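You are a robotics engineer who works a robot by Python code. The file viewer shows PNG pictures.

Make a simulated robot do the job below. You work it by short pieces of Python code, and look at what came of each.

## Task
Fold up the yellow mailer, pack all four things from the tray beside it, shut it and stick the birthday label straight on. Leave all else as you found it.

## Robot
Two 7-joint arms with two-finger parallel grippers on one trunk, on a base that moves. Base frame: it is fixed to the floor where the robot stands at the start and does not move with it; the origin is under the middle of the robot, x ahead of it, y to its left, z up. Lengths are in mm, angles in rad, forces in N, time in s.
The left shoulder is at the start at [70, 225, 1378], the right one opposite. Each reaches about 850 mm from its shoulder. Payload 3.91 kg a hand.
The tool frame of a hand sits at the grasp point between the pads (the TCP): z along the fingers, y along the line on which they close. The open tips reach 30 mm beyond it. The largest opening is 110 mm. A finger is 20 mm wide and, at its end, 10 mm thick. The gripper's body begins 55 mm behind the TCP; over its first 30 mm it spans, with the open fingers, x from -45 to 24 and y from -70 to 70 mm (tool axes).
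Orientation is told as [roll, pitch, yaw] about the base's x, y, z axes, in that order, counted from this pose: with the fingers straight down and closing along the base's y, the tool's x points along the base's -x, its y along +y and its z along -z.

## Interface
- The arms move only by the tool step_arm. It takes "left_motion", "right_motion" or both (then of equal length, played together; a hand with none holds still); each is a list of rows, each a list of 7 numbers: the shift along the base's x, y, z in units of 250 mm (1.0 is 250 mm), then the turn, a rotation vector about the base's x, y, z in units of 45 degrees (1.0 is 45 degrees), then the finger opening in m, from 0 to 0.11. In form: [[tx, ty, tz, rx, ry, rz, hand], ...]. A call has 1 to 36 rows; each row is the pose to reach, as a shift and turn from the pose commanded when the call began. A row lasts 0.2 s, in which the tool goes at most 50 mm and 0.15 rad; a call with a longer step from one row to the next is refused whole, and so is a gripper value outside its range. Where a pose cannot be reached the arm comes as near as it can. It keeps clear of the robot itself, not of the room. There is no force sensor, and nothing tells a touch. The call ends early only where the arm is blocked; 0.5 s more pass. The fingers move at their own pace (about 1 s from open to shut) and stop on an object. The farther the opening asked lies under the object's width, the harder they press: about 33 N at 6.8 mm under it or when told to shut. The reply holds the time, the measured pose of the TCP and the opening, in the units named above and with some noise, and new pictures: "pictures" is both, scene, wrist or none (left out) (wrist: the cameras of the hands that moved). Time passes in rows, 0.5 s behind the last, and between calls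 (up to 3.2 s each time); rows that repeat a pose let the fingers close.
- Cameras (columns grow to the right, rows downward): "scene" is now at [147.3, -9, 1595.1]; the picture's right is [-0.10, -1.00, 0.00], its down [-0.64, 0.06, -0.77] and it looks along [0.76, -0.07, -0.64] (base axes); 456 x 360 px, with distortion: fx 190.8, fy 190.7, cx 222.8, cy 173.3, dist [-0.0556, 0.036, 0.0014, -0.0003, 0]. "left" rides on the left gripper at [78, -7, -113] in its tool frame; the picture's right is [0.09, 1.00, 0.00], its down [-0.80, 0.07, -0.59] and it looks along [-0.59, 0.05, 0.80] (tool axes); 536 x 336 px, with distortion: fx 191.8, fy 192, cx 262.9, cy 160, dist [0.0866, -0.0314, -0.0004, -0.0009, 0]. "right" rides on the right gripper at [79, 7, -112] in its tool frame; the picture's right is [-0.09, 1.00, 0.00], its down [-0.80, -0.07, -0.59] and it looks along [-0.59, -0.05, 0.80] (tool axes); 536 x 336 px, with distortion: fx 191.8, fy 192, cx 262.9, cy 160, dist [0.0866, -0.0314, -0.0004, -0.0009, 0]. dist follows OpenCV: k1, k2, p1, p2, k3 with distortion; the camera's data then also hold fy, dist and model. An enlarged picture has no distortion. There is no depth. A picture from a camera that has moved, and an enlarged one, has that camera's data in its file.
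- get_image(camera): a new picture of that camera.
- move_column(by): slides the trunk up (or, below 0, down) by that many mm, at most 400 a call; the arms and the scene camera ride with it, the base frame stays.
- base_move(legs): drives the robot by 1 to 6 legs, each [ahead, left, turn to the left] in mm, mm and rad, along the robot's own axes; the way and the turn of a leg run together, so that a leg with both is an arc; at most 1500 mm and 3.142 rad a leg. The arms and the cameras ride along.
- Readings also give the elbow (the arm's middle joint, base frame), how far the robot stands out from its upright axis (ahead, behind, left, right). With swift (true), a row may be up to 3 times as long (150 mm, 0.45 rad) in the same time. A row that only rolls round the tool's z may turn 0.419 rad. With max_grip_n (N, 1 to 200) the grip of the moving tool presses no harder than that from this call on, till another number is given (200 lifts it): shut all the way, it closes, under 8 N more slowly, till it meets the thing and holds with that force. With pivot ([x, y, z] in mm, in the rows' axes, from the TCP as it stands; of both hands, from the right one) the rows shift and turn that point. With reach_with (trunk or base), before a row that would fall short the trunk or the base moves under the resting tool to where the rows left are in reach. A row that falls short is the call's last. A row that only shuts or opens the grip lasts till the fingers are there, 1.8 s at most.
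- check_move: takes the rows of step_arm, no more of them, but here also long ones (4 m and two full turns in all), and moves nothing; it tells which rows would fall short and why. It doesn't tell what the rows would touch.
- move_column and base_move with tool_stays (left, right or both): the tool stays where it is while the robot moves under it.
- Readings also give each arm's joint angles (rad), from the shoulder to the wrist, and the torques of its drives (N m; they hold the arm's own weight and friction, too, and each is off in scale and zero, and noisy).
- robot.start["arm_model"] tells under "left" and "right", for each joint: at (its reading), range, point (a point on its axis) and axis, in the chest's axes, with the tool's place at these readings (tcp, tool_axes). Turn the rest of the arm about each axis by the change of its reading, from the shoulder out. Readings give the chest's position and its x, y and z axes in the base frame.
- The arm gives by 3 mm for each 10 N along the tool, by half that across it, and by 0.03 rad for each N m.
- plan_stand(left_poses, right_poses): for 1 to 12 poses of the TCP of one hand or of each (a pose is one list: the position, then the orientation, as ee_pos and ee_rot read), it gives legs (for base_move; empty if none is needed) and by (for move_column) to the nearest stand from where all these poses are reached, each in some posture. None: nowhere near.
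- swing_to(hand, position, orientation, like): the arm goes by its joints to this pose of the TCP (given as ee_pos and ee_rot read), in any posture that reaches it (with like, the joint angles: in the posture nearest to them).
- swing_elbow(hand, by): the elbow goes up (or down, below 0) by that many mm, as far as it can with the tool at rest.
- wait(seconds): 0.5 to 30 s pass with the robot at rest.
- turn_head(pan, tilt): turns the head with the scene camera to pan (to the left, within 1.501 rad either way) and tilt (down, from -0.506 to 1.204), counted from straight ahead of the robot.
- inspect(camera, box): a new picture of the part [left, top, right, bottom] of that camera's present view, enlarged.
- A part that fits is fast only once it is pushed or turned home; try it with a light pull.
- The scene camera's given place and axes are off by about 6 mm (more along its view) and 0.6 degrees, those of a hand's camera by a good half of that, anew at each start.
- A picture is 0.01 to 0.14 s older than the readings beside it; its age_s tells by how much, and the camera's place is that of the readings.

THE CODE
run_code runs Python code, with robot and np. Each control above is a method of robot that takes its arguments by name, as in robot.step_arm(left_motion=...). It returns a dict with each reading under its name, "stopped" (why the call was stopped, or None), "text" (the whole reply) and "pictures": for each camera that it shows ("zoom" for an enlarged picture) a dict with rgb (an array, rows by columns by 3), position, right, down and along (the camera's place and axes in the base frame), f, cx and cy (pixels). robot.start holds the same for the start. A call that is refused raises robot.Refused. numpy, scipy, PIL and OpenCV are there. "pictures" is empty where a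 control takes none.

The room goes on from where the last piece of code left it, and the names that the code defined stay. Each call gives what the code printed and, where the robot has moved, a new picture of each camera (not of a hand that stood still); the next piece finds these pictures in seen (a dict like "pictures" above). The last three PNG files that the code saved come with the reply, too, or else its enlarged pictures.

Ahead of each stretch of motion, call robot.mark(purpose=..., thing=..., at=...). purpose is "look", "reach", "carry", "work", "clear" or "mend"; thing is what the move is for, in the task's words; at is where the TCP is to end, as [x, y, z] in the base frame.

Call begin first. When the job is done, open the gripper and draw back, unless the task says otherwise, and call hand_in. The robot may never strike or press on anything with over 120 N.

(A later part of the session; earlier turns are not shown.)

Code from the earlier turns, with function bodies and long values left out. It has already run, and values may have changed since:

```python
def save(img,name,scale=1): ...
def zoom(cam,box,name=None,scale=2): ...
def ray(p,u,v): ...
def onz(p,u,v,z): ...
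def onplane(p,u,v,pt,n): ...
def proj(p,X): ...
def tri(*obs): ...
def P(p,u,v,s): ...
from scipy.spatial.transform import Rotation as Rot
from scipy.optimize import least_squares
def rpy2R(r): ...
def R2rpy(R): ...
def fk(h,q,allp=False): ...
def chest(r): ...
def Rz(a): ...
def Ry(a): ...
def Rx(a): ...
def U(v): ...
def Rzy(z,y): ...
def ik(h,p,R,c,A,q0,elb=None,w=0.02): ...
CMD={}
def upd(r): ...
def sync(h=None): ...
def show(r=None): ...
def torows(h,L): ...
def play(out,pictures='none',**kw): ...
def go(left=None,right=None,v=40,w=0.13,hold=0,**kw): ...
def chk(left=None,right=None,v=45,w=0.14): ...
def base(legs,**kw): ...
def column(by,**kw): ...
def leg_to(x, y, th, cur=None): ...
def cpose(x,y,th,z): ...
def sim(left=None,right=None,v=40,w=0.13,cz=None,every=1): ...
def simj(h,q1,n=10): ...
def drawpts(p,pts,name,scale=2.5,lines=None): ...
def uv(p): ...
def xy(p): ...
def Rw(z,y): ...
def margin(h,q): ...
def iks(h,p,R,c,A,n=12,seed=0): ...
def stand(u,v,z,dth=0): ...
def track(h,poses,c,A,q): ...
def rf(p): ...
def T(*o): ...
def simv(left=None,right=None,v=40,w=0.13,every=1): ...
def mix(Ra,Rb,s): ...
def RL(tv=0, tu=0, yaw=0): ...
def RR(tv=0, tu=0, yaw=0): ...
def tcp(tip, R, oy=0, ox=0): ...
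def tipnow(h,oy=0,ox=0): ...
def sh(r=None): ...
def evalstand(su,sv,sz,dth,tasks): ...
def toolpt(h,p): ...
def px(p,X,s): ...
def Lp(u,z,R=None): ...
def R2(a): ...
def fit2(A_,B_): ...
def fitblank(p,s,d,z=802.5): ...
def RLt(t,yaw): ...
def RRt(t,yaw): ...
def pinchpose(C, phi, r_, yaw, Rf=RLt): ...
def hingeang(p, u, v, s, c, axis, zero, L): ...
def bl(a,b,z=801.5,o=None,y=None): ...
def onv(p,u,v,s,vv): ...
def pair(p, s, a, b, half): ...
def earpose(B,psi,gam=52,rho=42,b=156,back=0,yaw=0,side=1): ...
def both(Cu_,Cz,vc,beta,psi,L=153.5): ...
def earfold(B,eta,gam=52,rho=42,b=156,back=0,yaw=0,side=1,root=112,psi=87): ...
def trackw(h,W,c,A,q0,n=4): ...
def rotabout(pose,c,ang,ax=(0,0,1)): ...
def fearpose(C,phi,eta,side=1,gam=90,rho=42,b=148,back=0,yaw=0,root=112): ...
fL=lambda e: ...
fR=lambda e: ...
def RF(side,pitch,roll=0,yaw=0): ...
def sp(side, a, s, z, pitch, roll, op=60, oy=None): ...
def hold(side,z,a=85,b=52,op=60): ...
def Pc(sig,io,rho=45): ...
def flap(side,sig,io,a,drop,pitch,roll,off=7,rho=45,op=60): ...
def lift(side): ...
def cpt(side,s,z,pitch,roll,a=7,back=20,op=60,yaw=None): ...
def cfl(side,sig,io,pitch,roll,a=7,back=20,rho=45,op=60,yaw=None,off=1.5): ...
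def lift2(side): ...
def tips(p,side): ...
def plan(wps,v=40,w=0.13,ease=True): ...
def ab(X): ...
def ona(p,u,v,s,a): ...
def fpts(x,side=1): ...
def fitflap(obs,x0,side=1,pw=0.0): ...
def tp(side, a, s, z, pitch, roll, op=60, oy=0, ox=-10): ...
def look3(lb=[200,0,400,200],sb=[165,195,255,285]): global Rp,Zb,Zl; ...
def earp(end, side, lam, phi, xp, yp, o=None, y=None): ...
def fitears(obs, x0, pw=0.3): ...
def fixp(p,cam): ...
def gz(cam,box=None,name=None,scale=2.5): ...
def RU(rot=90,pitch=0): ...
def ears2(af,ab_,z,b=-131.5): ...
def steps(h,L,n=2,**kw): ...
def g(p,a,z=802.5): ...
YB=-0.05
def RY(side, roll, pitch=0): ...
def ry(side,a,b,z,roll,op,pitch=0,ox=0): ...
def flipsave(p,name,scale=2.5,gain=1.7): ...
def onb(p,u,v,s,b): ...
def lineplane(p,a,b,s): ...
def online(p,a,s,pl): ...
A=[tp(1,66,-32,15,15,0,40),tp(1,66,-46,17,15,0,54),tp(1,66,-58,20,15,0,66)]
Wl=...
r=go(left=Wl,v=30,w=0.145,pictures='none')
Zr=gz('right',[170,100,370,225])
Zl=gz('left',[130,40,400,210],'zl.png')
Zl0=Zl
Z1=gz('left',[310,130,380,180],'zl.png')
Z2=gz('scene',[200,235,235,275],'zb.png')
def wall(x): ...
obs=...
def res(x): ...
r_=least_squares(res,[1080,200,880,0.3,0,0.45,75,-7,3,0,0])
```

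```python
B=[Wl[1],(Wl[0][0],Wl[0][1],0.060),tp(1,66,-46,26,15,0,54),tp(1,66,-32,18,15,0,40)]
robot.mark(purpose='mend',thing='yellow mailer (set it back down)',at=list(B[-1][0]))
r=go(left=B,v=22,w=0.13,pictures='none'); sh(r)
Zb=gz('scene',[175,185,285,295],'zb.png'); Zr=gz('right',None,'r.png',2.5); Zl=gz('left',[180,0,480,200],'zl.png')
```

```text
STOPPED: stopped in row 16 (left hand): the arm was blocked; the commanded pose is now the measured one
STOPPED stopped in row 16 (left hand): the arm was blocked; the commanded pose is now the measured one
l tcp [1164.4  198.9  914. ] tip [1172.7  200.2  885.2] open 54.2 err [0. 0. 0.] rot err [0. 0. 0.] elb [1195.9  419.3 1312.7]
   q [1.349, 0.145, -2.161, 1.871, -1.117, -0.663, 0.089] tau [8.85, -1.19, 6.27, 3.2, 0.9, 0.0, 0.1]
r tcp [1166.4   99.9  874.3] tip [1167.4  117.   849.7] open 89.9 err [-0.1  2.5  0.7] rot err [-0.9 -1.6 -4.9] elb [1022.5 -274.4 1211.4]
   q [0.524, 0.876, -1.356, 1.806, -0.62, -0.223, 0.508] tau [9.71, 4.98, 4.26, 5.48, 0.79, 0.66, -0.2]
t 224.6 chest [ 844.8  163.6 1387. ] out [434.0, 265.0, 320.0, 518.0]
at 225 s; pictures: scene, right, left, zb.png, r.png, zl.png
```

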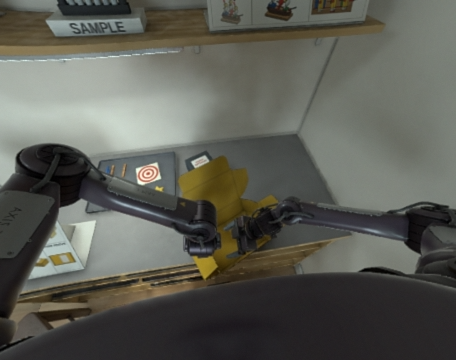

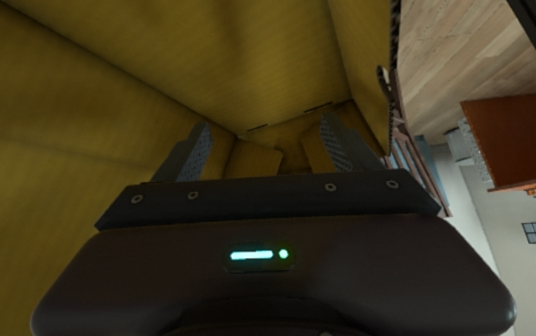

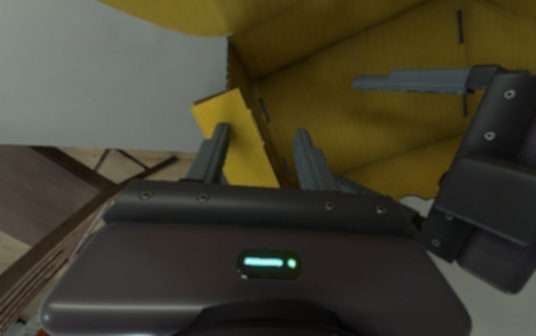

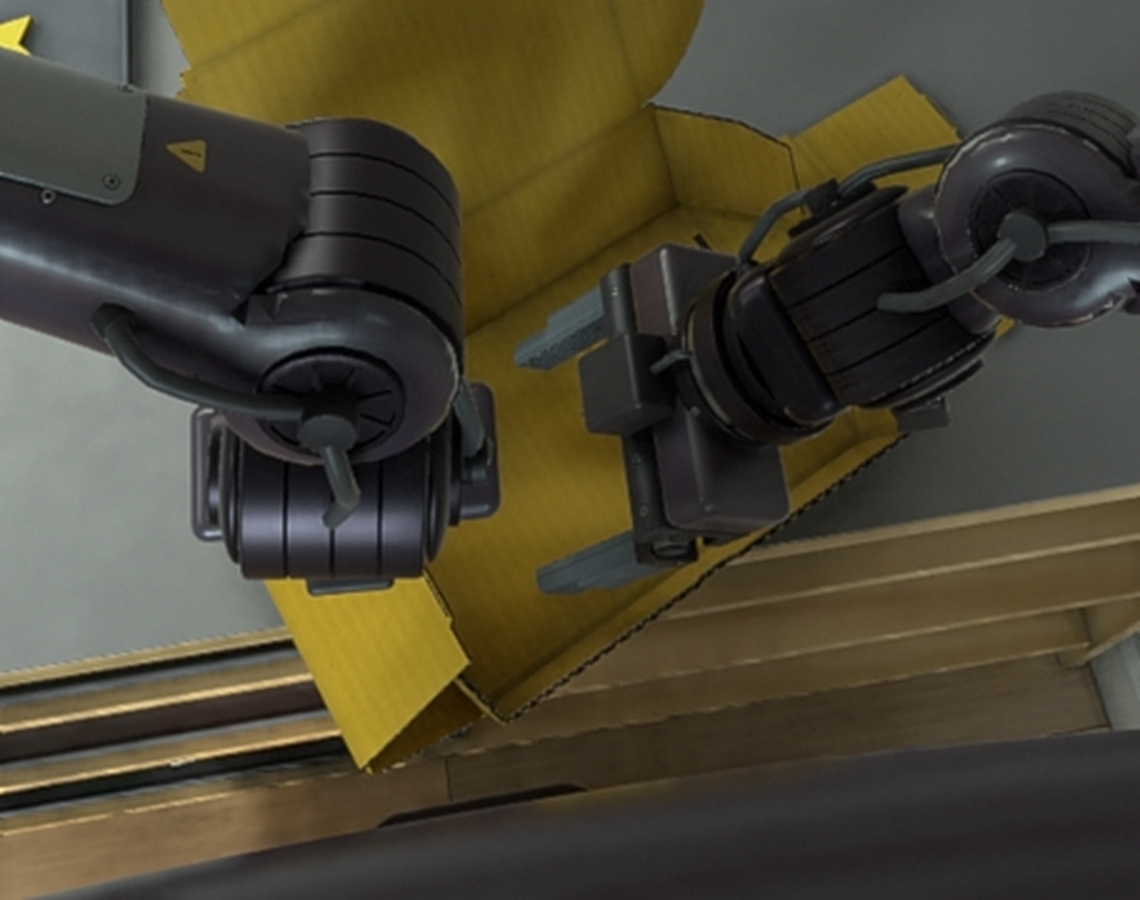

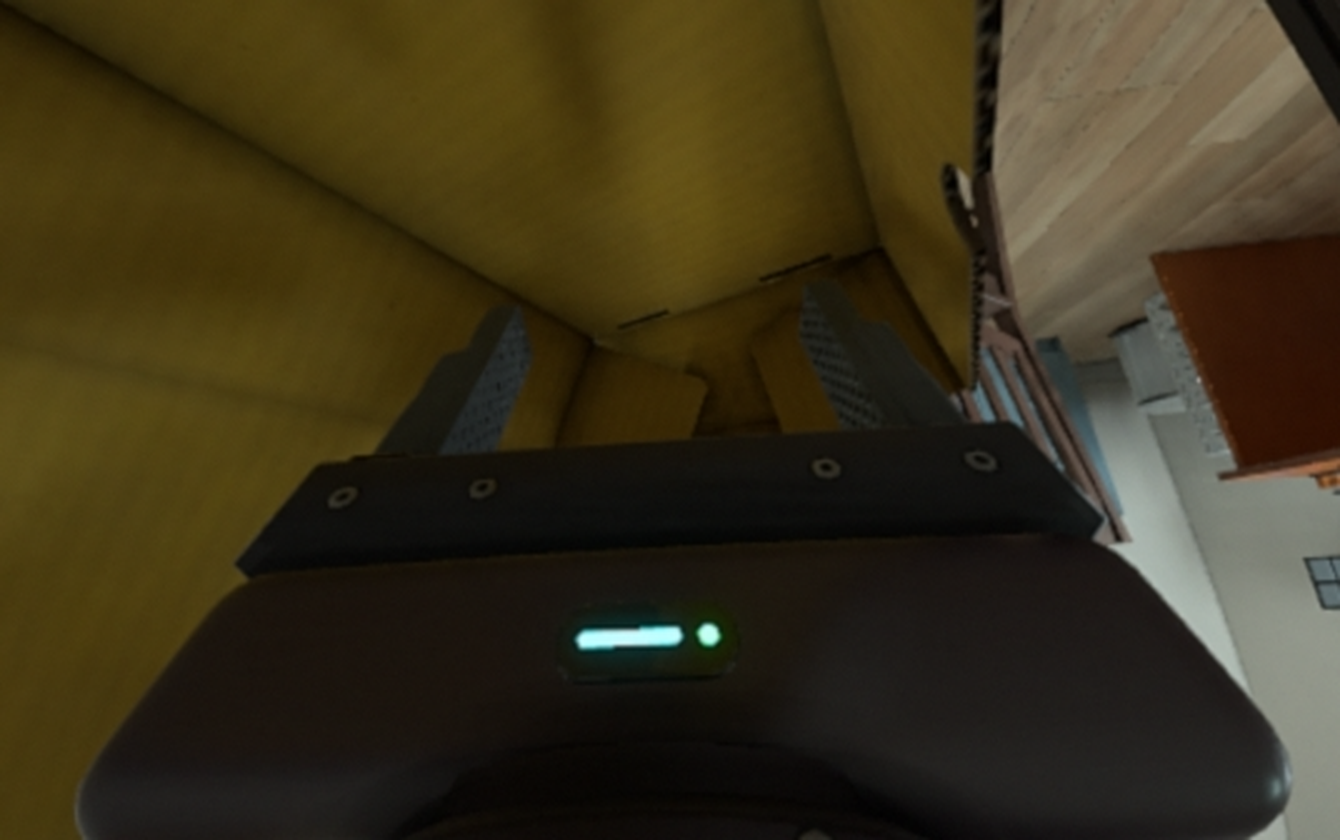

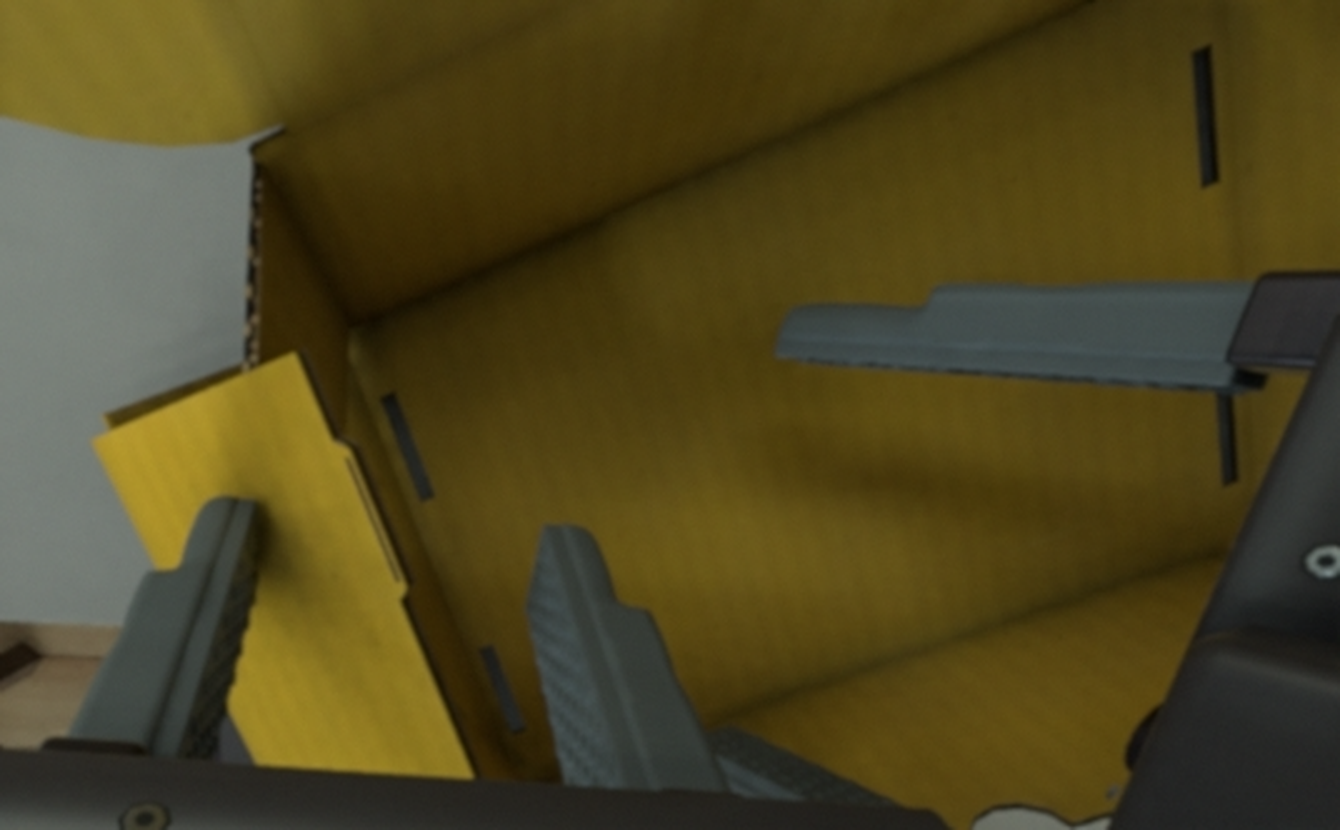

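```python
o,y=fitblank(Zl,2.5,dict(slotBLf=(389,395),slotBLn=(427,498),slotFLf=(486,648),slotFLn=(518,730),slotBRf=(1201,48),slotBRn=(1210,184),slotFRn=(1230,483)))
o2,y2=fitblank(Zr,2.5,dict(slotBLf=(619,327),slotBLn=(668,312),slotFLf=(761,279),slotFLn=(831,258)))
OB=np.array(o); YB=y
x0=np.array([o[0],o[1],y,20,30,-20,-20,-20,-20.])
oL=(Zl,2.5,dict(slotBLf=(389,395),slotBLn=(427,498),slotFLf=(486,648),slotFLn=(518,730),slotBRf=(1201,48),slotBRn=(1210,184),BL_h1=(256,165),BL_h0=(350,325)))
oS=(Zb,2.5,dict(BR_h1=(655,107),BR_h0=(677,205),BR_c1=(741,119),BR_c2=(790,146),FL_h1=(503,722)))
oR=(Zr,2.5,dict(BL_h0=(594,345),BL_lo=(706,385),FL_lo=(752,345)))
xe=fitears([oL,oS,oR],x0,0.3)
for n,obs in dict(eB=[P(Zl,298,352,2.5)],).items(): pass
print('eB',ona(Zl,298,352,2.5,149),'apexB',ona(Zl,93,440,2.5,149),'topB',ona(Zl,106,416,2.5,156))
print('eF',ona(Zb,468,663,2.5,7),'apexF',ona(Zb,361,768,2.5,7))
print(ab(tipnow('left',-32)),ab(tipnow('left',32)),ab(tipnow('right',50)),ab(tipnow('right',-50)))
Z1=gz('scene',[185,235,245,285],'zb.png'); Z2=gz('right',[220,100,400,200]); flipsave(Z2,'r.png'); Z3=gz('left',None,'l.png',2.5)
```

```text
origin [1116.3   56.5] yaw 0.413 res [3.3 2.1 2.5 2.1 3.  3.  3.7]
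origin [1113.7   56.8] yaw 0.386 res [0.5 1.1 1.7 0.9]
[1116.1   55.5] 0.414 [ 12.3  25.6 -20.  -43.2 -12.5 -18.6] res [-2.4  1.3 -1.2  0.2 -1.4  1.2 -0.3  1.8  6.2 -2.4  6.2 -2.  -2.5 -2.3
 -2.8 -0.6 -2.3  4.  -2.   2.2 -0.5  2.6  0.8 -1.6 -4.9  4.4  0.1 -2.4
  1.9 -1.3  1.3 -3. ]
eB [149.  111.6  88.7] apexB [149.  150.2  95.5] topB [156.  167.   39.9]
eF [  7.  107.   99.6] apexF [  7.  162.9  26.6]
[123.7 137.5  86.1] [94.9 80.5 82.3] [26.4 57.5 48.6] [115.7  12.4  48.8]
at 225 s; pictures: zb.png, r.png, l.png
```

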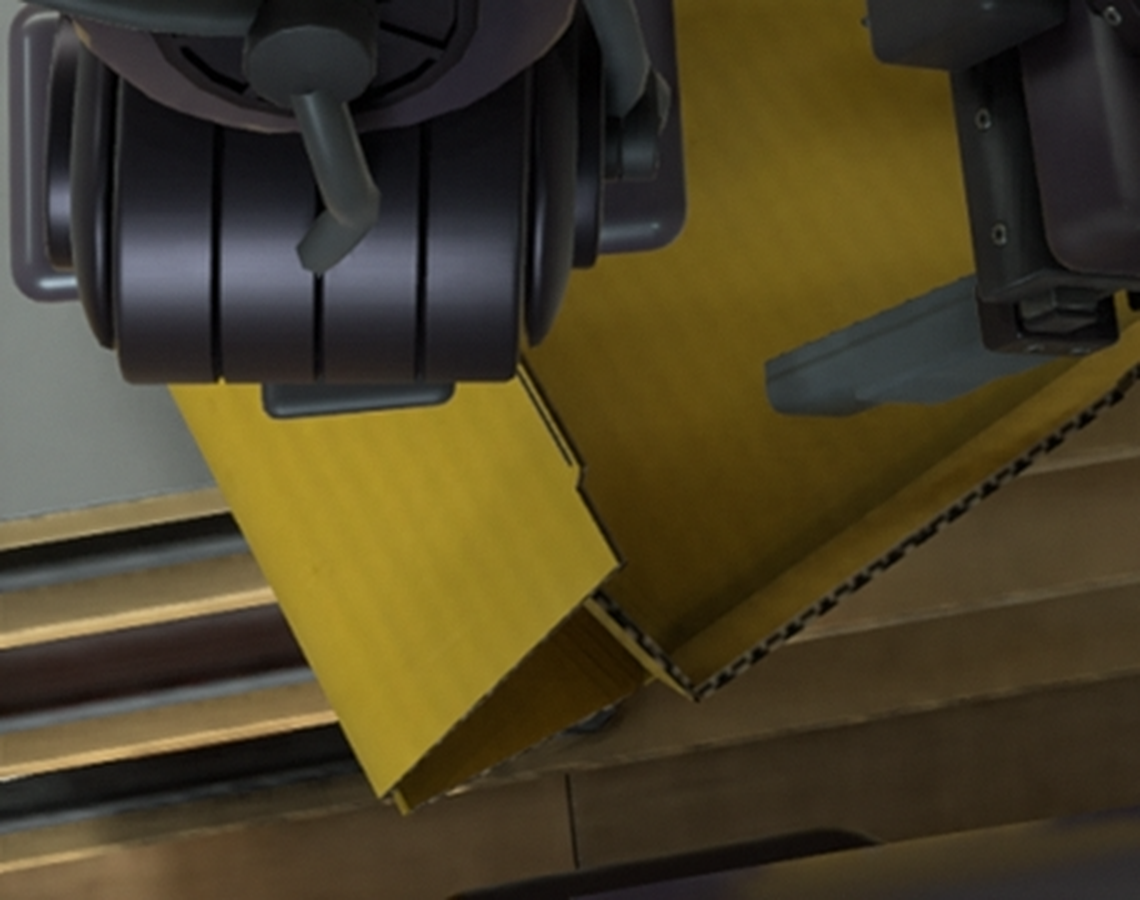

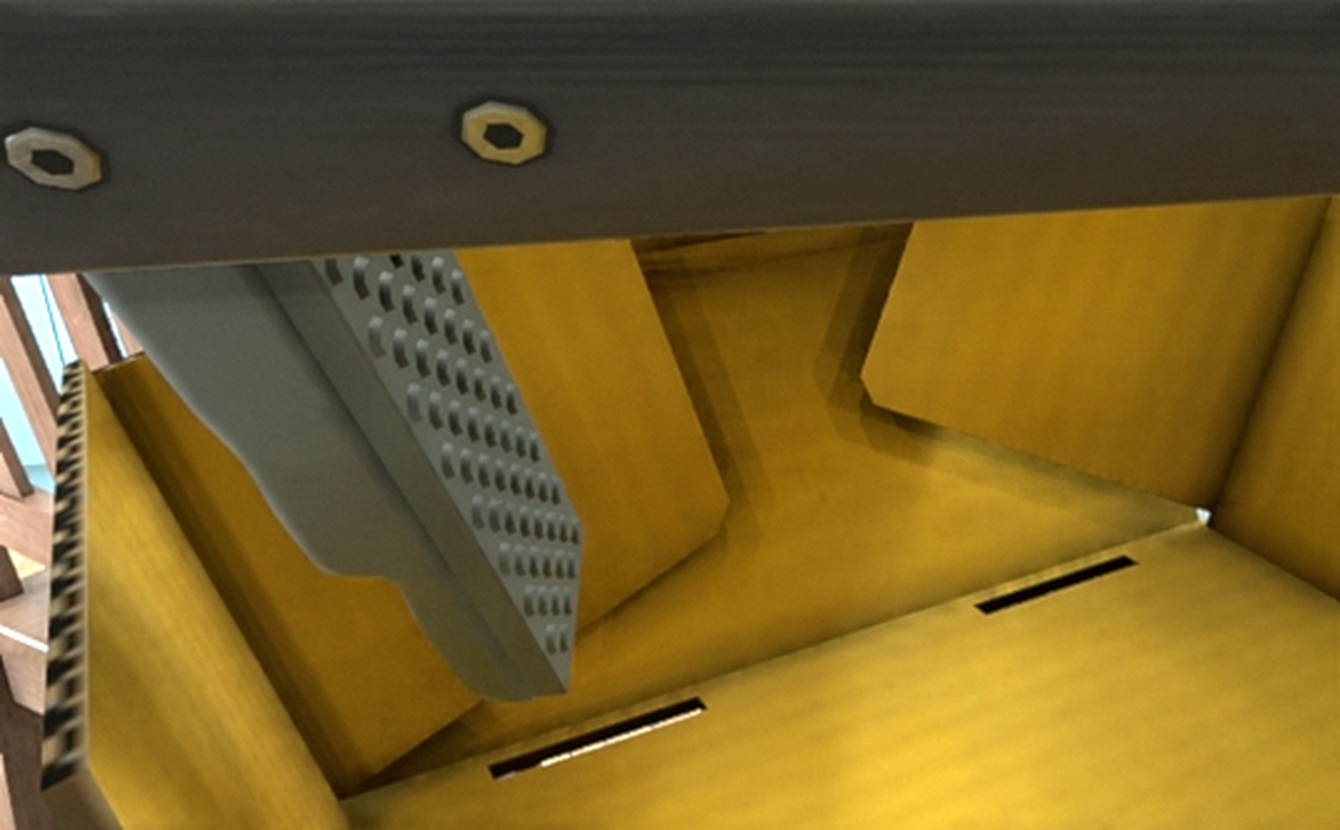

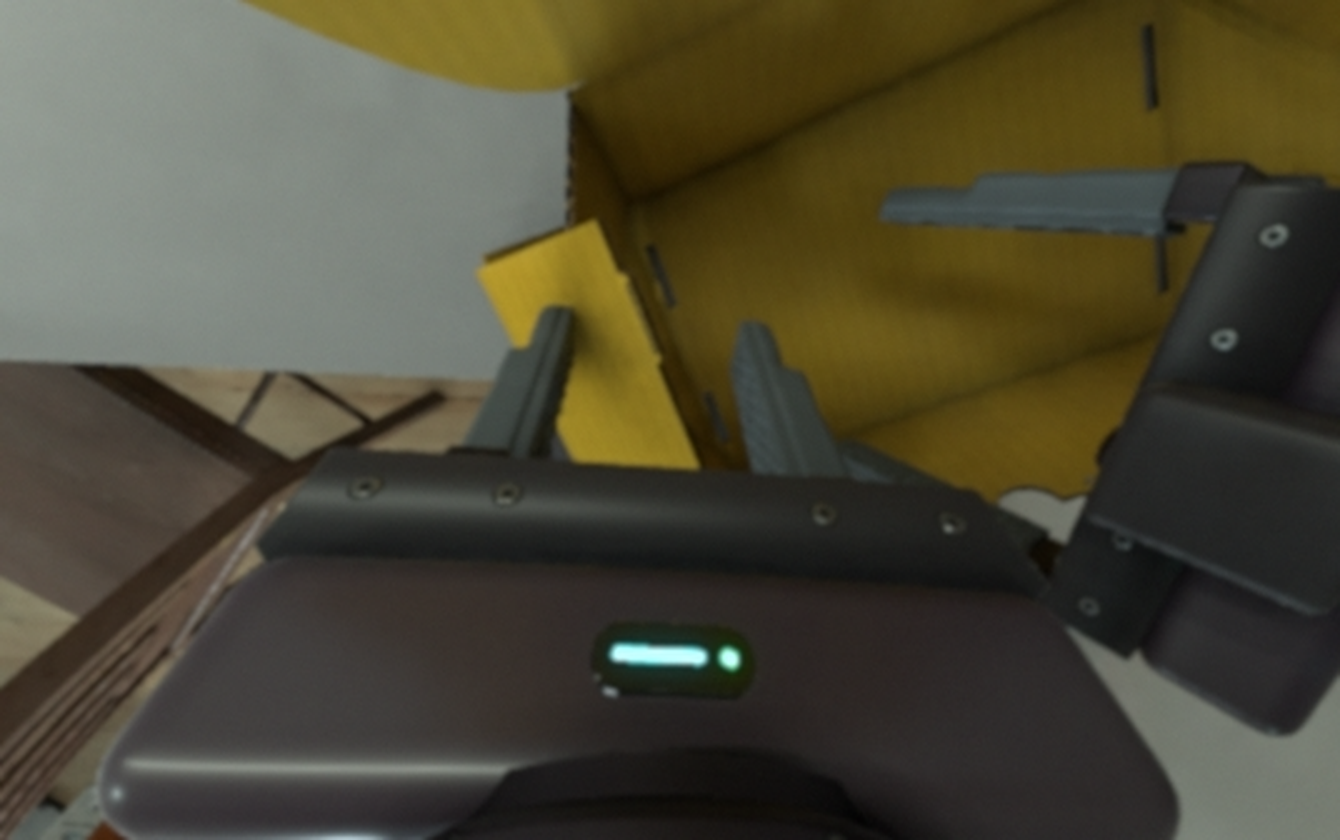

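```python
OB0,YB0=np.array([1116.,56.]),0.41
OB1,YB1=np.array([1105.,180.]),-0.06
def inframe(o,y,f,*a,**k):
    global OB,YB
    s=(OB,YB); OB,YB=o,y
    try: return f(*a,**k)
    finally: OB,YB=s
def op_(side,a,s,z,pitch,roll,op):   # near corner of the OUTER finger's pad edge at (a,s,z)
    R=RF(side,pitch,roll,YB); return (xy(bl(a,side*(112+s),801+z))-R@np.array([-10,-side*op/2,30]),R,op/1000)
def onwall(side,sig,a=108,rad=58,extra=10,op=52,off=1.5,pitch=35):
    g_=np.radians(sig); return op_(side,a,0.5+rad*np.cos(g_)+off*np.sin(g_),rad*np.sin(g_)-off*np.cos(g_),pitch,90-sig+extra,op)
c=CMD['left']
L1=(c[0]+xy([-5,25,35]),mix(c[1],inframe(OB1,YB1,RF,1,35,40,YB1),0.15),0.052)
L2=inframe(OB1,YB1,op_,1,108,85,75,35,48,52)
R1=inframe(OB0,YB0,ry,1,85,-25,12,0,70); R2_=inframe(OB0,YB0,ry,1,85,-25,-1,0,70); R3=inframe(OB1,YB1,ry,1,85,-25,-1,0,70)
simv(left=[L1,L2]+[inframe(OB1,YB1,onwall,1,s) for s in (45,60,75,90)]+[inframe(OB1,YB1,tp,1,108,-6,12,35,-5,10)],every=3)
simv(right=[R1,R2_,R3,inframe(OB1,YB1,ears2,29,147,88)],every=3)
```

```text
l 0 [1161.9  211.4  931.5] [1.4, 0.24, -2.17, 1.97, -1.05, -0.7, 0.06] 0.0 0.000 elb [1194.7  448.  1326.3] w [1105.5  213.3 1112.9]
l 3 [1175.5  267.3  939.5] [1.55, 0.64, -2.52, 2.16, -0.21, -0.74, -0.54] 0.0 0.000 elb [1152.4  560.8 1367. ] w [1103.1  316.7 1108. ]
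l 6 [1199.8  332.4  925.1] [1.34, 1.07, -2.54, 2.02, 0.34, -0.27, -1.07] 0.0 0.000 elb [1050.8  648.1 1337.4] w [1109.1  430.2 1060.5]
l 9 [1214.8  357.   897.6] [1.1, 1.02, -2.47, 1.72, 0.67, 0.1, -0.94] 0.0 0.000 elb [1046.   640.1 1298.3] w [1113.4  485.2  994.5]
l 12 [1212.8  323.5  886.8] [1.09, 0.94, -2.45, 1.77, 0.61, -0.1, -1.02] 0.0 0.000 elb [1063.1  626.1 1289. ] w [1110.6  440.   996.9]
l 15 [1211.4  300.1  893.5] [1.17, 0.89, -2.44, 1.91, 0.45, -0.46, -1.14] 0.0 0.000 elb [1082.9  614.9 1296.5] w [1107.3  384.4 1028.3]
l 18 [1209.9  275.7  893.9] [1.18, 0.76, -2.36, 1.96, 0.25, -0.82, -1.13] 0.0 0.000 elb [1110.1  586.3 1287.3] w [1103.6  322.5 1044.3]
l 21 [1210.   277.3  860.2] [1.06, 0.62, -2.24, 1.85, 0.0, -1.06, -1.1] 0.0 0.000 elb [1120.   553.6 1254.4] w [1101.3  283.9 1015.9]
l 22 [1210.3  282.2  843.6] [1.01, 0.58, -2.2, 1.78, -0.06, -1.11, -1.11] 0.0 0.000 elb [1118.7  542.4 1239.9] w [1100.8  275.2  998.7]
r 0 [1172.7   92.3  868.5] [0.59, 0.82, -1.38, 1.76, -0.73, -0.28, 0.49] 0.0 0.000 elb [1036.4 -266.2 1207.9] w [1171.8   -0.4 1034.3]
r 3 [1191.4   77.1  853.2] [0.74, 0.66, -1.47, 1.64, -0.99, -0.49, 0.47] 0.0 0.000 elb [1081.9 -226.5 1204.9] w [1195.5   38.7 1039.2]
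r 6 [1203.9   67.   830. ] [0.81, 0.51, -1.55, 1.49, -1.1, -0.61, 0.42] 0.0 0.000 elb [1106.8 -188.2 1199.3] w [1203.9   67.1 1020. ]
r 9 [1192.2  129.2  830. ] [0.73, 0.34, -1.47, 1.4, -1.17, -0.72, 0.81] 0.0 0.000 elb [1105.7 -140.7 1173.7] w [1192.3  129.3 1020. ]
r 12 [1186.7   96.7  874.6] [0.74, 0.47, -1.38, 1.61, -1.33, -0.73, 1.04] 0.0 0.000 elb [1098.7 -177.7 1184.8] w [1186.7   96.8 1064.6]
r 14 [1185.    43.5  919.3] [0.77, 0.66, -1.32, 1.81, -1.44, -0.66, 1.1] 0.0 0.000 elb [1087.6 -227.  1210.9] w [1185.    43.5 1109.3]
at 225 s; pictures: none, as the robot has not moved
```

```python
L1=(c[0]+xy([-8,28,32]),mix(c[1],inframe(OB1,YB1,RF,1,35,35,YB1),0.2),0.056)
L2=inframe(OB1,YB1,op_,1,108,82,72,35,35,56)
robot.mark(purpose='mend',thing='yellow mailer (turn it square again)',at=list(R3[0]))
r=go(left=[L1,L2,L2],right=[(CMD['right'][0],CMD['right'][1],0.07),R1,R2_],v=30,w=0.14,pictures='none'); sh(r)
r=go(right=[R3],v=18,w=0.08,pictures='none'); sh(r)
Zb=gz('scene',[150,170,280,290],'zb.png'); Zr=gz('right',None,'r.png',2.5); Zl=gz('left',[180,0,480,200],'zl.png')
```

```text
l tcp [1214.   362.6  910.7] tip [1230.1  347.1  890.7] open 55.4 err [-1.1  0.4 -3.2] rot err [-15.9   6.4  -6.2] elb [1002.9  666.8 1310. ]
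   q [0.983, 1.197, -2.155, 1.929, 0.314, -0.152, -1.243] tau [6.76, 3.59, 6.22, 5.49, 1.33, 0.17, 0.04]
r tcp [1203.7   71.   833.6] tip [1203.8   71.   803.6] open 69.8 err [-0.2  4.   3.6] rot err [-0.1 -2.2 -2.8] elb [1107.4 -186.3 1198.7]
   q [0.794, 0.518, -1.543, 1.506, -1.098, -0.628, 0.422] tau [12.4, 2.5, 3.14, 2.53, 0.11, -0.08, -0.15]
t 227.9 chest [ 843.4  169.1 1389.6] out [459.0, 265.0, 575.0, 422.0]
l tcp [1213.8  362.6  910.5] tip [1229.9  347.1  890.5] open 55.4 err [-1.3  0.4 -3.4] rot err [-15.9   6.4  -6.2] elb [1002.9  666.8 1310. ]
   q [0.981, 1.197, -2.155, 1.929, 0.316, -0.152, -1.243] tau [6.92, 3.35, 6.35, 5.46, 1.23, 0.23, 0.12]
r tcp [1188.9  153.   833. ] tip [1188.8  152.8  803. ] open 69.8 err [0.5 3.  3. ] rot err [-7.   0.4  1.2] elb [1098.8 -121.1 1165.2]
   q [0.693, 0.283, -1.422, 1.372, -1.201, -0.782, 0.939] tau [10.83, -2.42, 2.96, 4.6, 0.75, 0.54, -0.06]
t 229.5 chest [ 843.3  169.1 1389.6] out [453.0, 265.0, 575.0, 359.0]
at 230 s; pictures: scene, right, left, zb.png, r.png, zl.png
```

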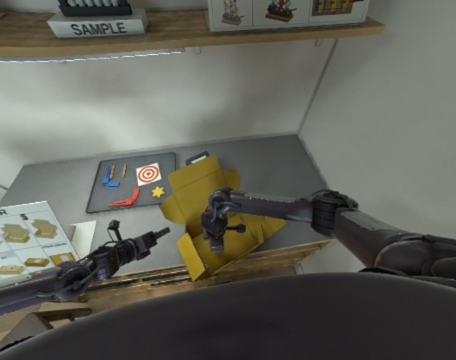

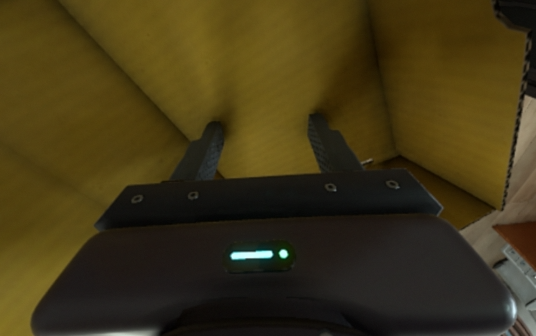

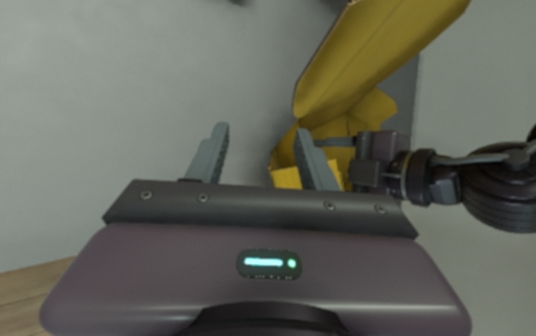

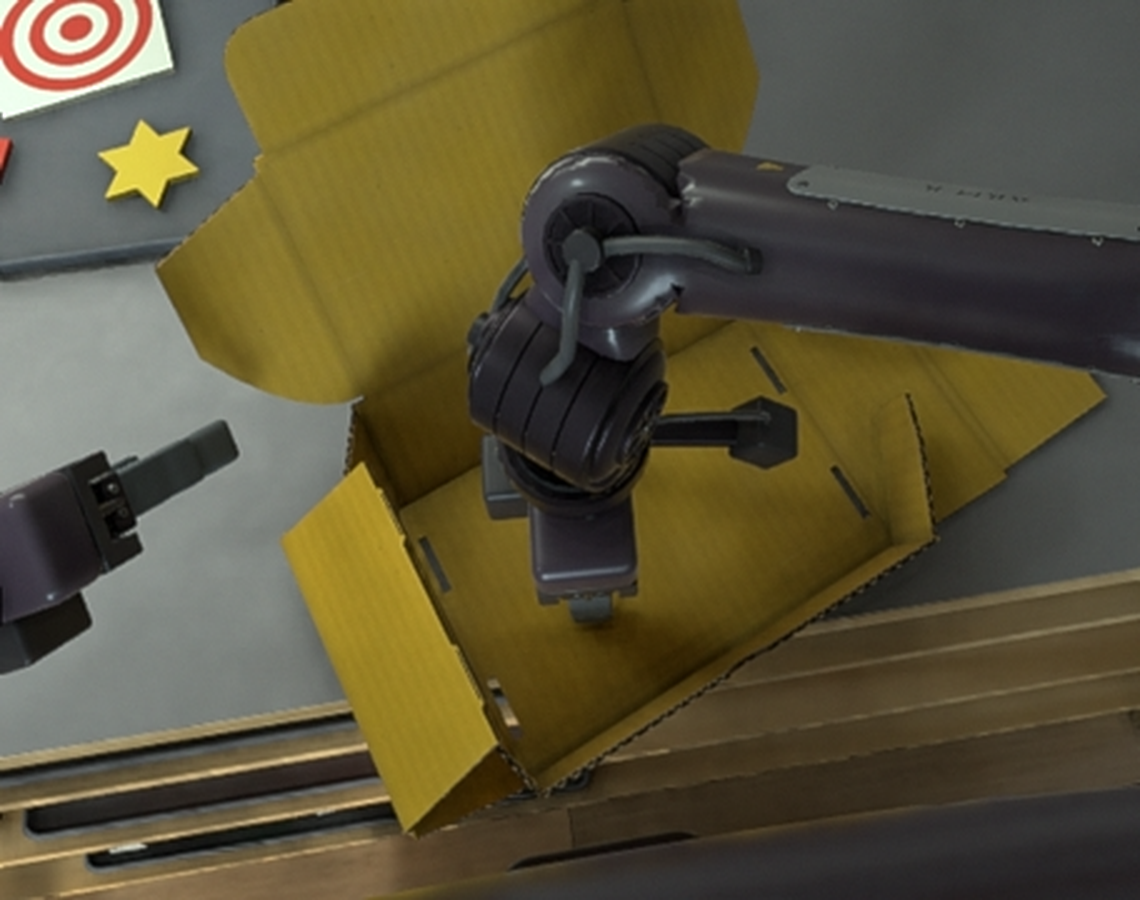

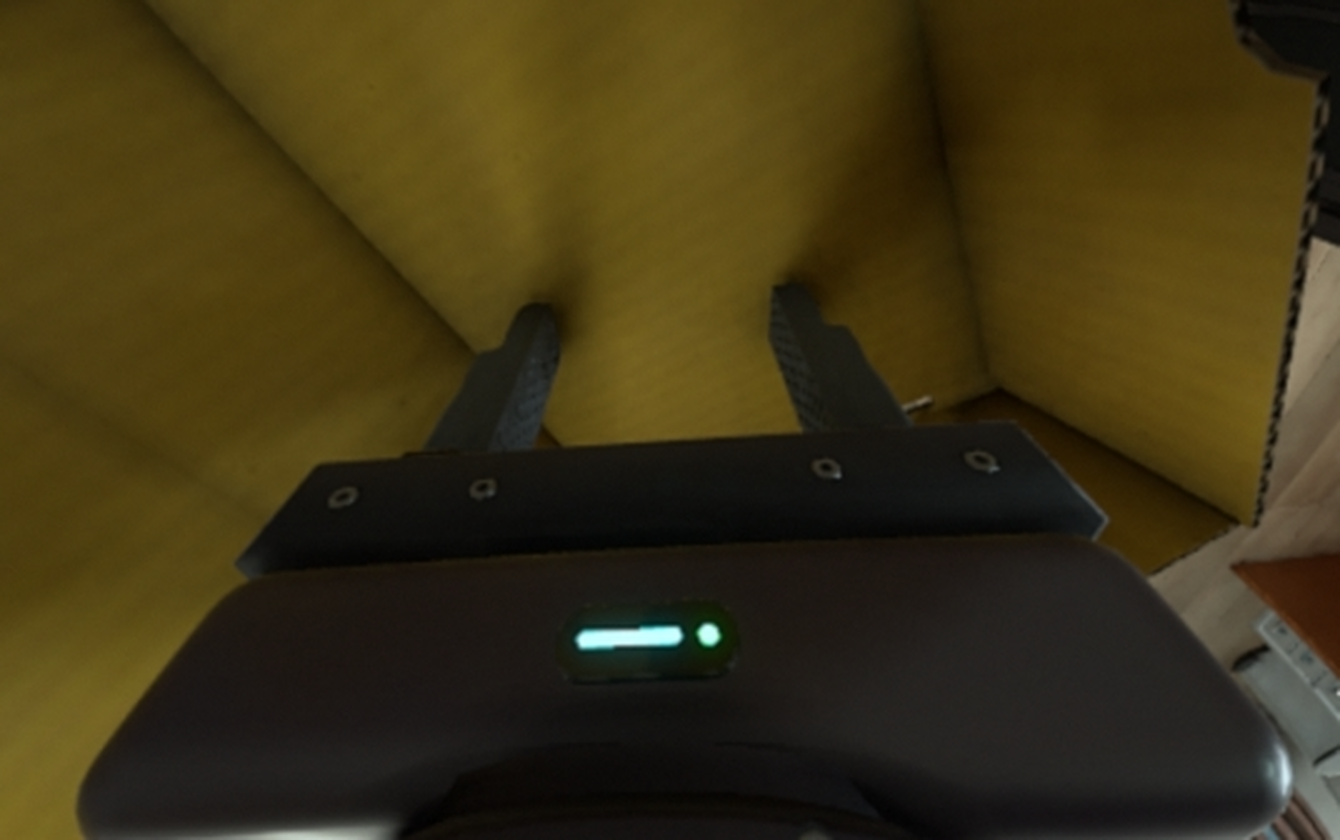

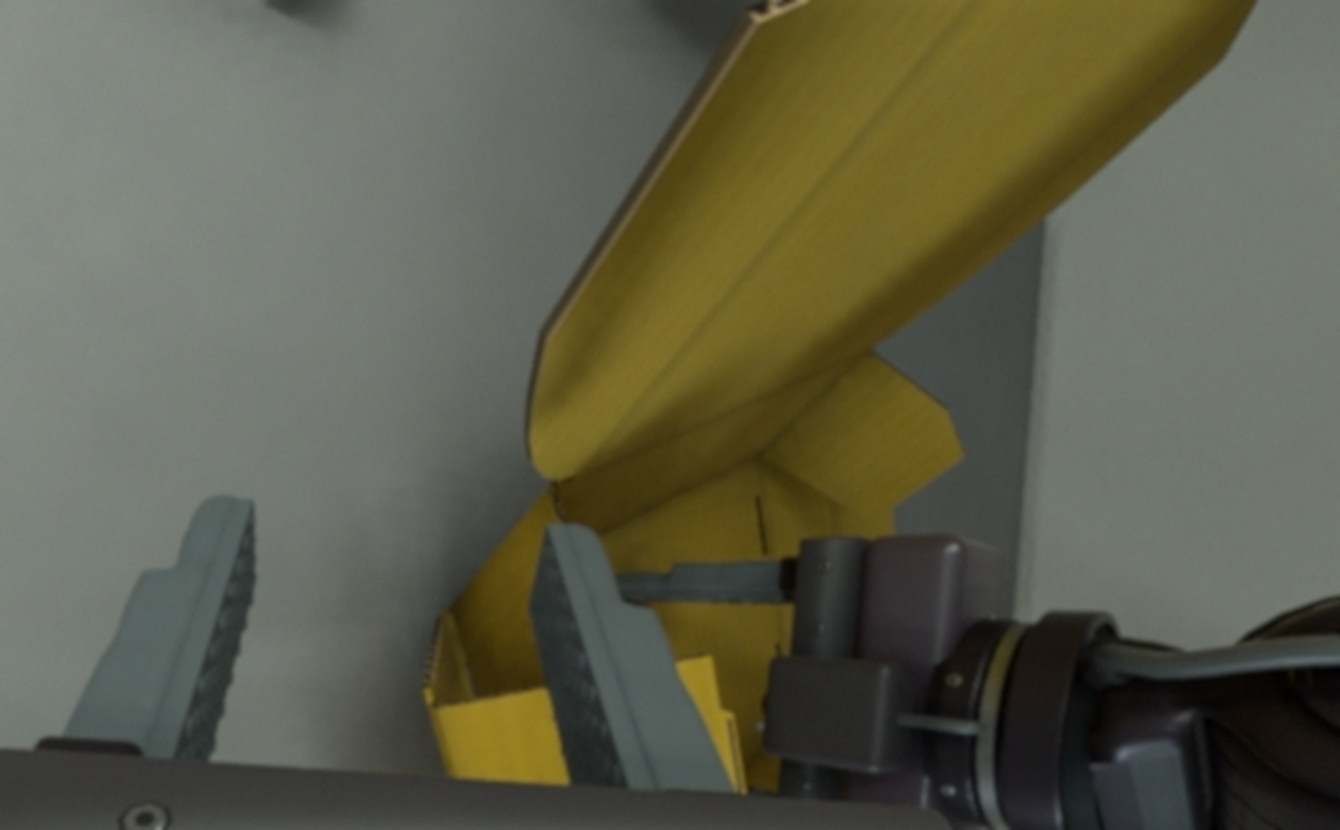

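```python
o,y=fitblank(Zb,2.5,dict(slotBLf=(423,538),slotBLn=(447,589),slotFLf=(493,680),slotFLn=(518,736),slotBRf=(754,348),slotBRn=(784,391),slotFRf=(834,467),slotFRn=(868,517),inFR=(1105,397)))
x0=np.array([o[0],o[1],y,15,28,-20,-40,-15,-15.])
oS=(Zb,2.5,dict(slotBLf=(423,538),slotFLn=(518,736),slotBRf=(754,348),slotFRn=(868,517),FR_h1=(935,538),FR_c2=(908,396),FR_h0=(893,543),FL_h1=(540,792),BL_h1=(356,408)))
oL=(Zl,2.5,dict(slotBRf=(758,497),slotBRn=(765,552),BR_h0=(763,456),BR_h1=(875,351),BR_c1=(948,408),BR_c2=(963,455),BL_h1=(553,487)))
xe=fitears([oS,oL],x0,0.3)
OB0,YB0=xe[:2]+[1,1.5],xe[2]
def fw(z,op,a=-8,b=-15,pitch=8): return ry(1,a,b,z,0,op,pitch=-pitch)
F=[inframe(OB0,YB0,ry,1,55,0,70,0,50),inframe(OB0,YB0,fw,92,40,-12),inframe(OB0,YB0,fw,42,40)]
F2=inframe(OB1,YB1,fw,42,0,-5)
simv(right=F+[F2,inframe(OB1,YB1,fw,95,40,-8),inframe(OB1,YB1,ears2,29,140,88)],every=3)
print(uv(F[2][1][:,2]*100))
```

```text
origin [1113.4   86.3] yaw 0.387 res [1.  0.5 1.6 0.9 0.5 0.9 0.2 1.3 0.2]
[1112.7   87.9] 0.388 [ 10.9  33.5 -29.5 -31.6 -15.  -15. ] res [-2.2  2.2 -0.7  0.9 -1.2  1.2 -2.  -0.5 -2.2  0.2 -0.   1.   0.6  5.6
 -1.1  0.9 -2.1  2.2  5.3 -2.1  6.2 -0.2  1.  -4.2  3.5 -3.8  4.8 -0.3
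  6.8 -0.7  1.9  2.2]
r 0 [1182.4  140.   847.7] [0.72, 0.34, -1.43, 1.45, -1.24, -0.76, 0.87] 0.0 0.000 elb [1101.1 -135.7 1174.3] w [1182.4  140.1 1037.8]
r 3 [1164.6  110.2  901. ] [0.79, 0.47, -1.44, 1.72, -1.4, -0.71, 0.75] 0.0 0.000 elb [1106.9 -172.3 1197.6] w [1164.6  110.3 1091. ]
r 6 [1113.9   73.3  897.7] [0.93, 0.54, -1.67, 1.82, -1.37, -0.53, 0.89] 0.0 0.000 elb [1122.  -191.  1228.5] w [1138.4   83.4 1085.9]
r 9 [1109.5  119.6  872.7] [0.86, 0.41, -1.65, 1.68, -1.32, -0.56, 1.08] 0.0 0.000 elb [1122.2 -153.9 1203.7] w [1135.6  124.  1060.9]
r 12 [1101.8  165.2  899.2] [0.84, 0.3, -1.59, 1.68, -1.42, -0.57, 1.41] 0.0 0.000 elb [1127.6 -122.5 1196.2] w [1128.2  163.7 1087.4]
r 15 [1140.9  104.5  922.5] [0.98, 0.5, -1.64, 1.83, -1.37, -0.52, 1.36] 0.0 0.000 elb [1135.9 -178.8 1237.9] w [1154.1  103.7 1112.1]
r 17 [1181.5   43.7  919.3] [1.01, 0.68, -1.64, 1.85, -1.26, -0.53, 1.16] 0.0 0.000 elb [1116.5 -227.6 1259. ] w [1181.5   43.7 1109.3]
[-12.9  -5.3 -99. ]
at 230 s; pictures: none, as the robot has not moved
```

```python
def fw(z,op,a=-8,b=-25,pitch=9): return ry(1,a,b,z,0,op,pitch=pitch)
F=[inframe(OB0,YB0,ry,1,55,0,72,0,50),inframe(OB0,YB0,fw,90,40,-14),inframe(OB0,YB0,fw,42,40)]
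robot.mark(purpose='mend',thing='front wall of the yellow mailer (to turn it square)',at=list(F[-1][0]))
r=go(right=F,v=35,w=0.14,pictures='none')
r=steps('right',[(F[-1][0],F[-1][1],0.0)],n=2,pictures='none'); sh(r)
F2=inframe(OB1,YB1,fw,42.5,0)
robot.mark(purpose='mend',thing='yellow mailer (slide it square)',at=list(F2[0]))
r=go(right=[F2],v=22,w=0.1,pictures='none'); sh(r)
Zb=gz('scene',[150,170,280,290],'zb.png'); Zl=gz('left',[130,0,480,220],'zl.png')
```

```text
l tcp [1214.   362.2  910.4] tip [1230.1  346.7  890.4] open 55.4 err [-1.1  0.  -3.5] rot err [-14.2   7.   -7.2] elb [1002.9  666.8 1310. ]
   q [0.983, 1.199, -2.155, 1.932, 0.314, -0.152, -1.243] tau [7.13, 3.85, 6.25, 5.82, 1.26, 0.25, 0.07]
r tcp [1111.9   65.9  872.3] tip [1116.3   67.5  842.7] open 2.6 err [ 0.5  4.4 -0.3] rot err [-3.7 -1.4 -0.6] elb [1086.9 -242.2 1226.3]
   q [0.817, 0.723, -1.772, 1.976, -0.888, -0.883, 0.59] tau [10.04, 2.55, 4.03, 4.87, 0.25, 0.13, -0.18]
t 232.9 chest [ 844.4  167.  1388.3] out [402.0, 265.0, 575.0, 477.0]
l tcp [1214.   362.6  910.3] tip [1230.1  347.1  890.3] open 55.4 err [-1.1  0.4 -3.6] rot err [-15.9   6.4  -6.2] elb [1002.9  666.8 1310. ]
   q [0.984, 1.199, -2.154, 1.932, 0.312, -0.154, -1.243] tau [7.02, 3.93, 6.27, 5.83, 1.22, 0.17, 0.07]
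r tcp [1091.7  159.9  874.3] tip [1096.4  159.5  844.7] open 2.5 err [0.8 4.1 1.2] rot err [-3.2 -2.7  2.2] elb [1075.9 -138.4 1150.3]
   q [0.599, 0.34, -1.529, 1.766, -1.342, -1.108, 1.33] tau [9.76, -1.63, 3.73, 5.44, -0.01, 0.16, 0.01]
t 235.1 chest [ 843.5  168.7 1389.4] out [402.0, 265.0, 575.0, 361.0]
at 235 s; pictures: scene, right, zb.png, zl.png
```

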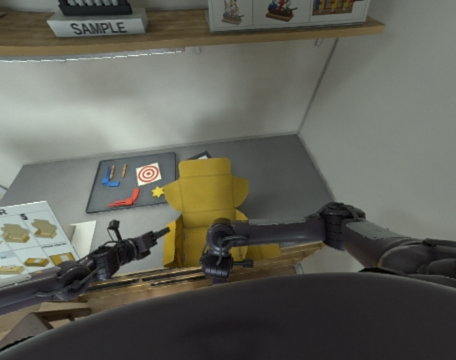

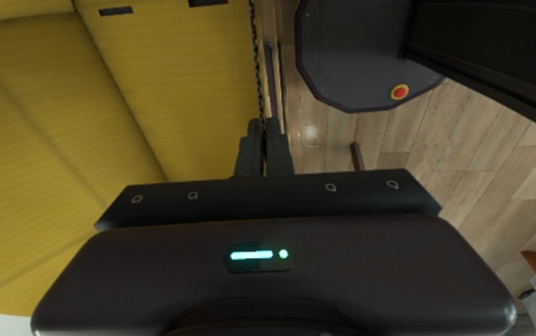

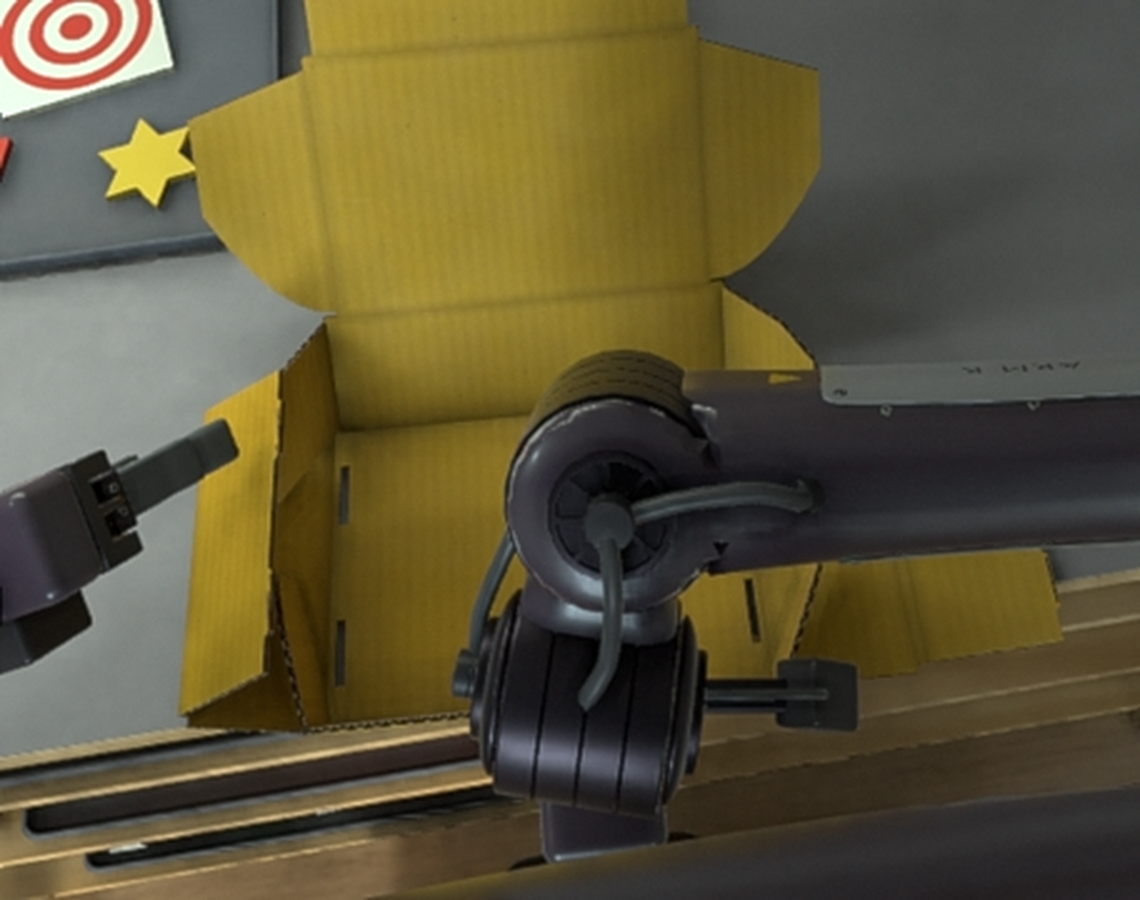

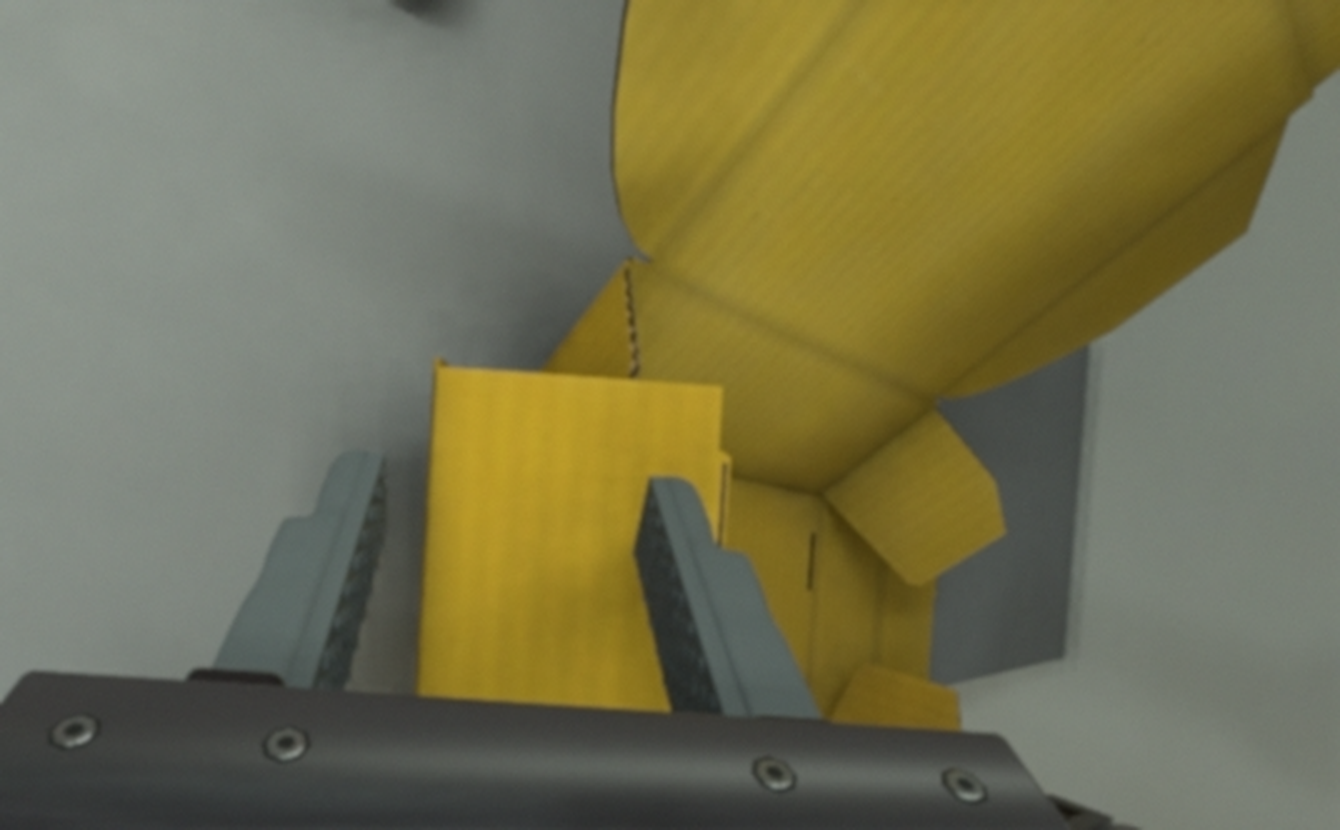

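```python
Zr=gz('right',None,'r.png',2.5)
x0=np.array([1105,183,-0.06,9,33,-28,-32,-20,-25.])
oS=(Zb,2.5,dict(slotBLf=(344,467),slotBLn=(343,523),slotFLf=(341,621),slotFLn=(340,685),slotFRf=(748,580),slotFRn=(757,641),inFR=(1061,639),BR_h1=(722,283),BR_c1=(783,324),BL_h1=(325,320),BL_c1=(284,368),FL_h1=(303,729),FL_c2=(275,572)))
oL=(Zl,2.5,dict(slotBRf=(813,533),slotBRn=(811,590),BR_h0=(823,493),BR_h1=(937,410),BR_c1=(996,482),BR_c2=(1005,532),BR_lo=(925,584),BL_h1=(628,265),FR_c2=(958,688),FR_lo=(880,665)))
for o_ in ([oS],[oL],[oS,oL]): xe=fitears(o_,x0,0.1)
OB=xe[:2]; YB=xe[2]
for n,obs in dict(eB=[P(Zl,723,386,2.5),P(Zb,279,371,2.5)],apexB=[P(Zl,438,366,2.5),P(Zb,205,414,2.5)],BRc1=[P(Zl,996,482,2.5),P(Zb,783,324,2.5)]).items():
    X,e=T(*obs); print(n,ab(X),e)
```

```text
[1102.9  177.2] -0.049 [  6.4  38.  -28.  -34.9 -15.1 -20.4] res [-0.4  0.3  0.3 -0.6 -0.5 -0.7  0.1 -0.8 -0.3 -0.1 -0.2 -0.2 -0.6  1.3
 -0.1  0.9 -0.7 -1.4  0.2 -0.7 -0.1  1.3  1.4 -1.   0.8  2.1]
[1101.1  181.2] -0.040 [ 10.4  34.1 -25.6 -34.7 -20.  -25. ] res [ 2.7 -1.1  1.4 -0.8  0.6 -1.6  3.5 -3.4  2.2 -0.3  2.9  0.5 -2.2 -0.7
 -1.9  2.   0.7  5.  -7.4  0.7]
[1102.8  178.1] -0.051 [  7.4  35.6 -30.2 -33.3 -14.2 -19.9] res [-1.   0.2 -0.4 -0.7 -1.3 -0.7 -0.9 -0.8 -1.1  0.3 -1.   0.3 -1.3  2.2
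 -0.1  2.7 -1.6  2.4 -0.7  0.8 -0.5  4.5  0.4  0.5  0.9  2.4  5.4 -1.4
  3.9 -1.3  3.3 -1.7  5.  -4.7  4.5 -1.9  5.9 -0.9  1.3 -0.9  1.5 -1.1
  0.8  2.7 -7.   1.5]
eB [151.6 123.5 103.6] [0.1, 0.1]
apexB [153.3 172.7  52.8] [0.9, 0.9]
BRc1 [ 163.6 -138.5   73.9] [2.3, 2.3]
at 235 s; pictures: r.png
```

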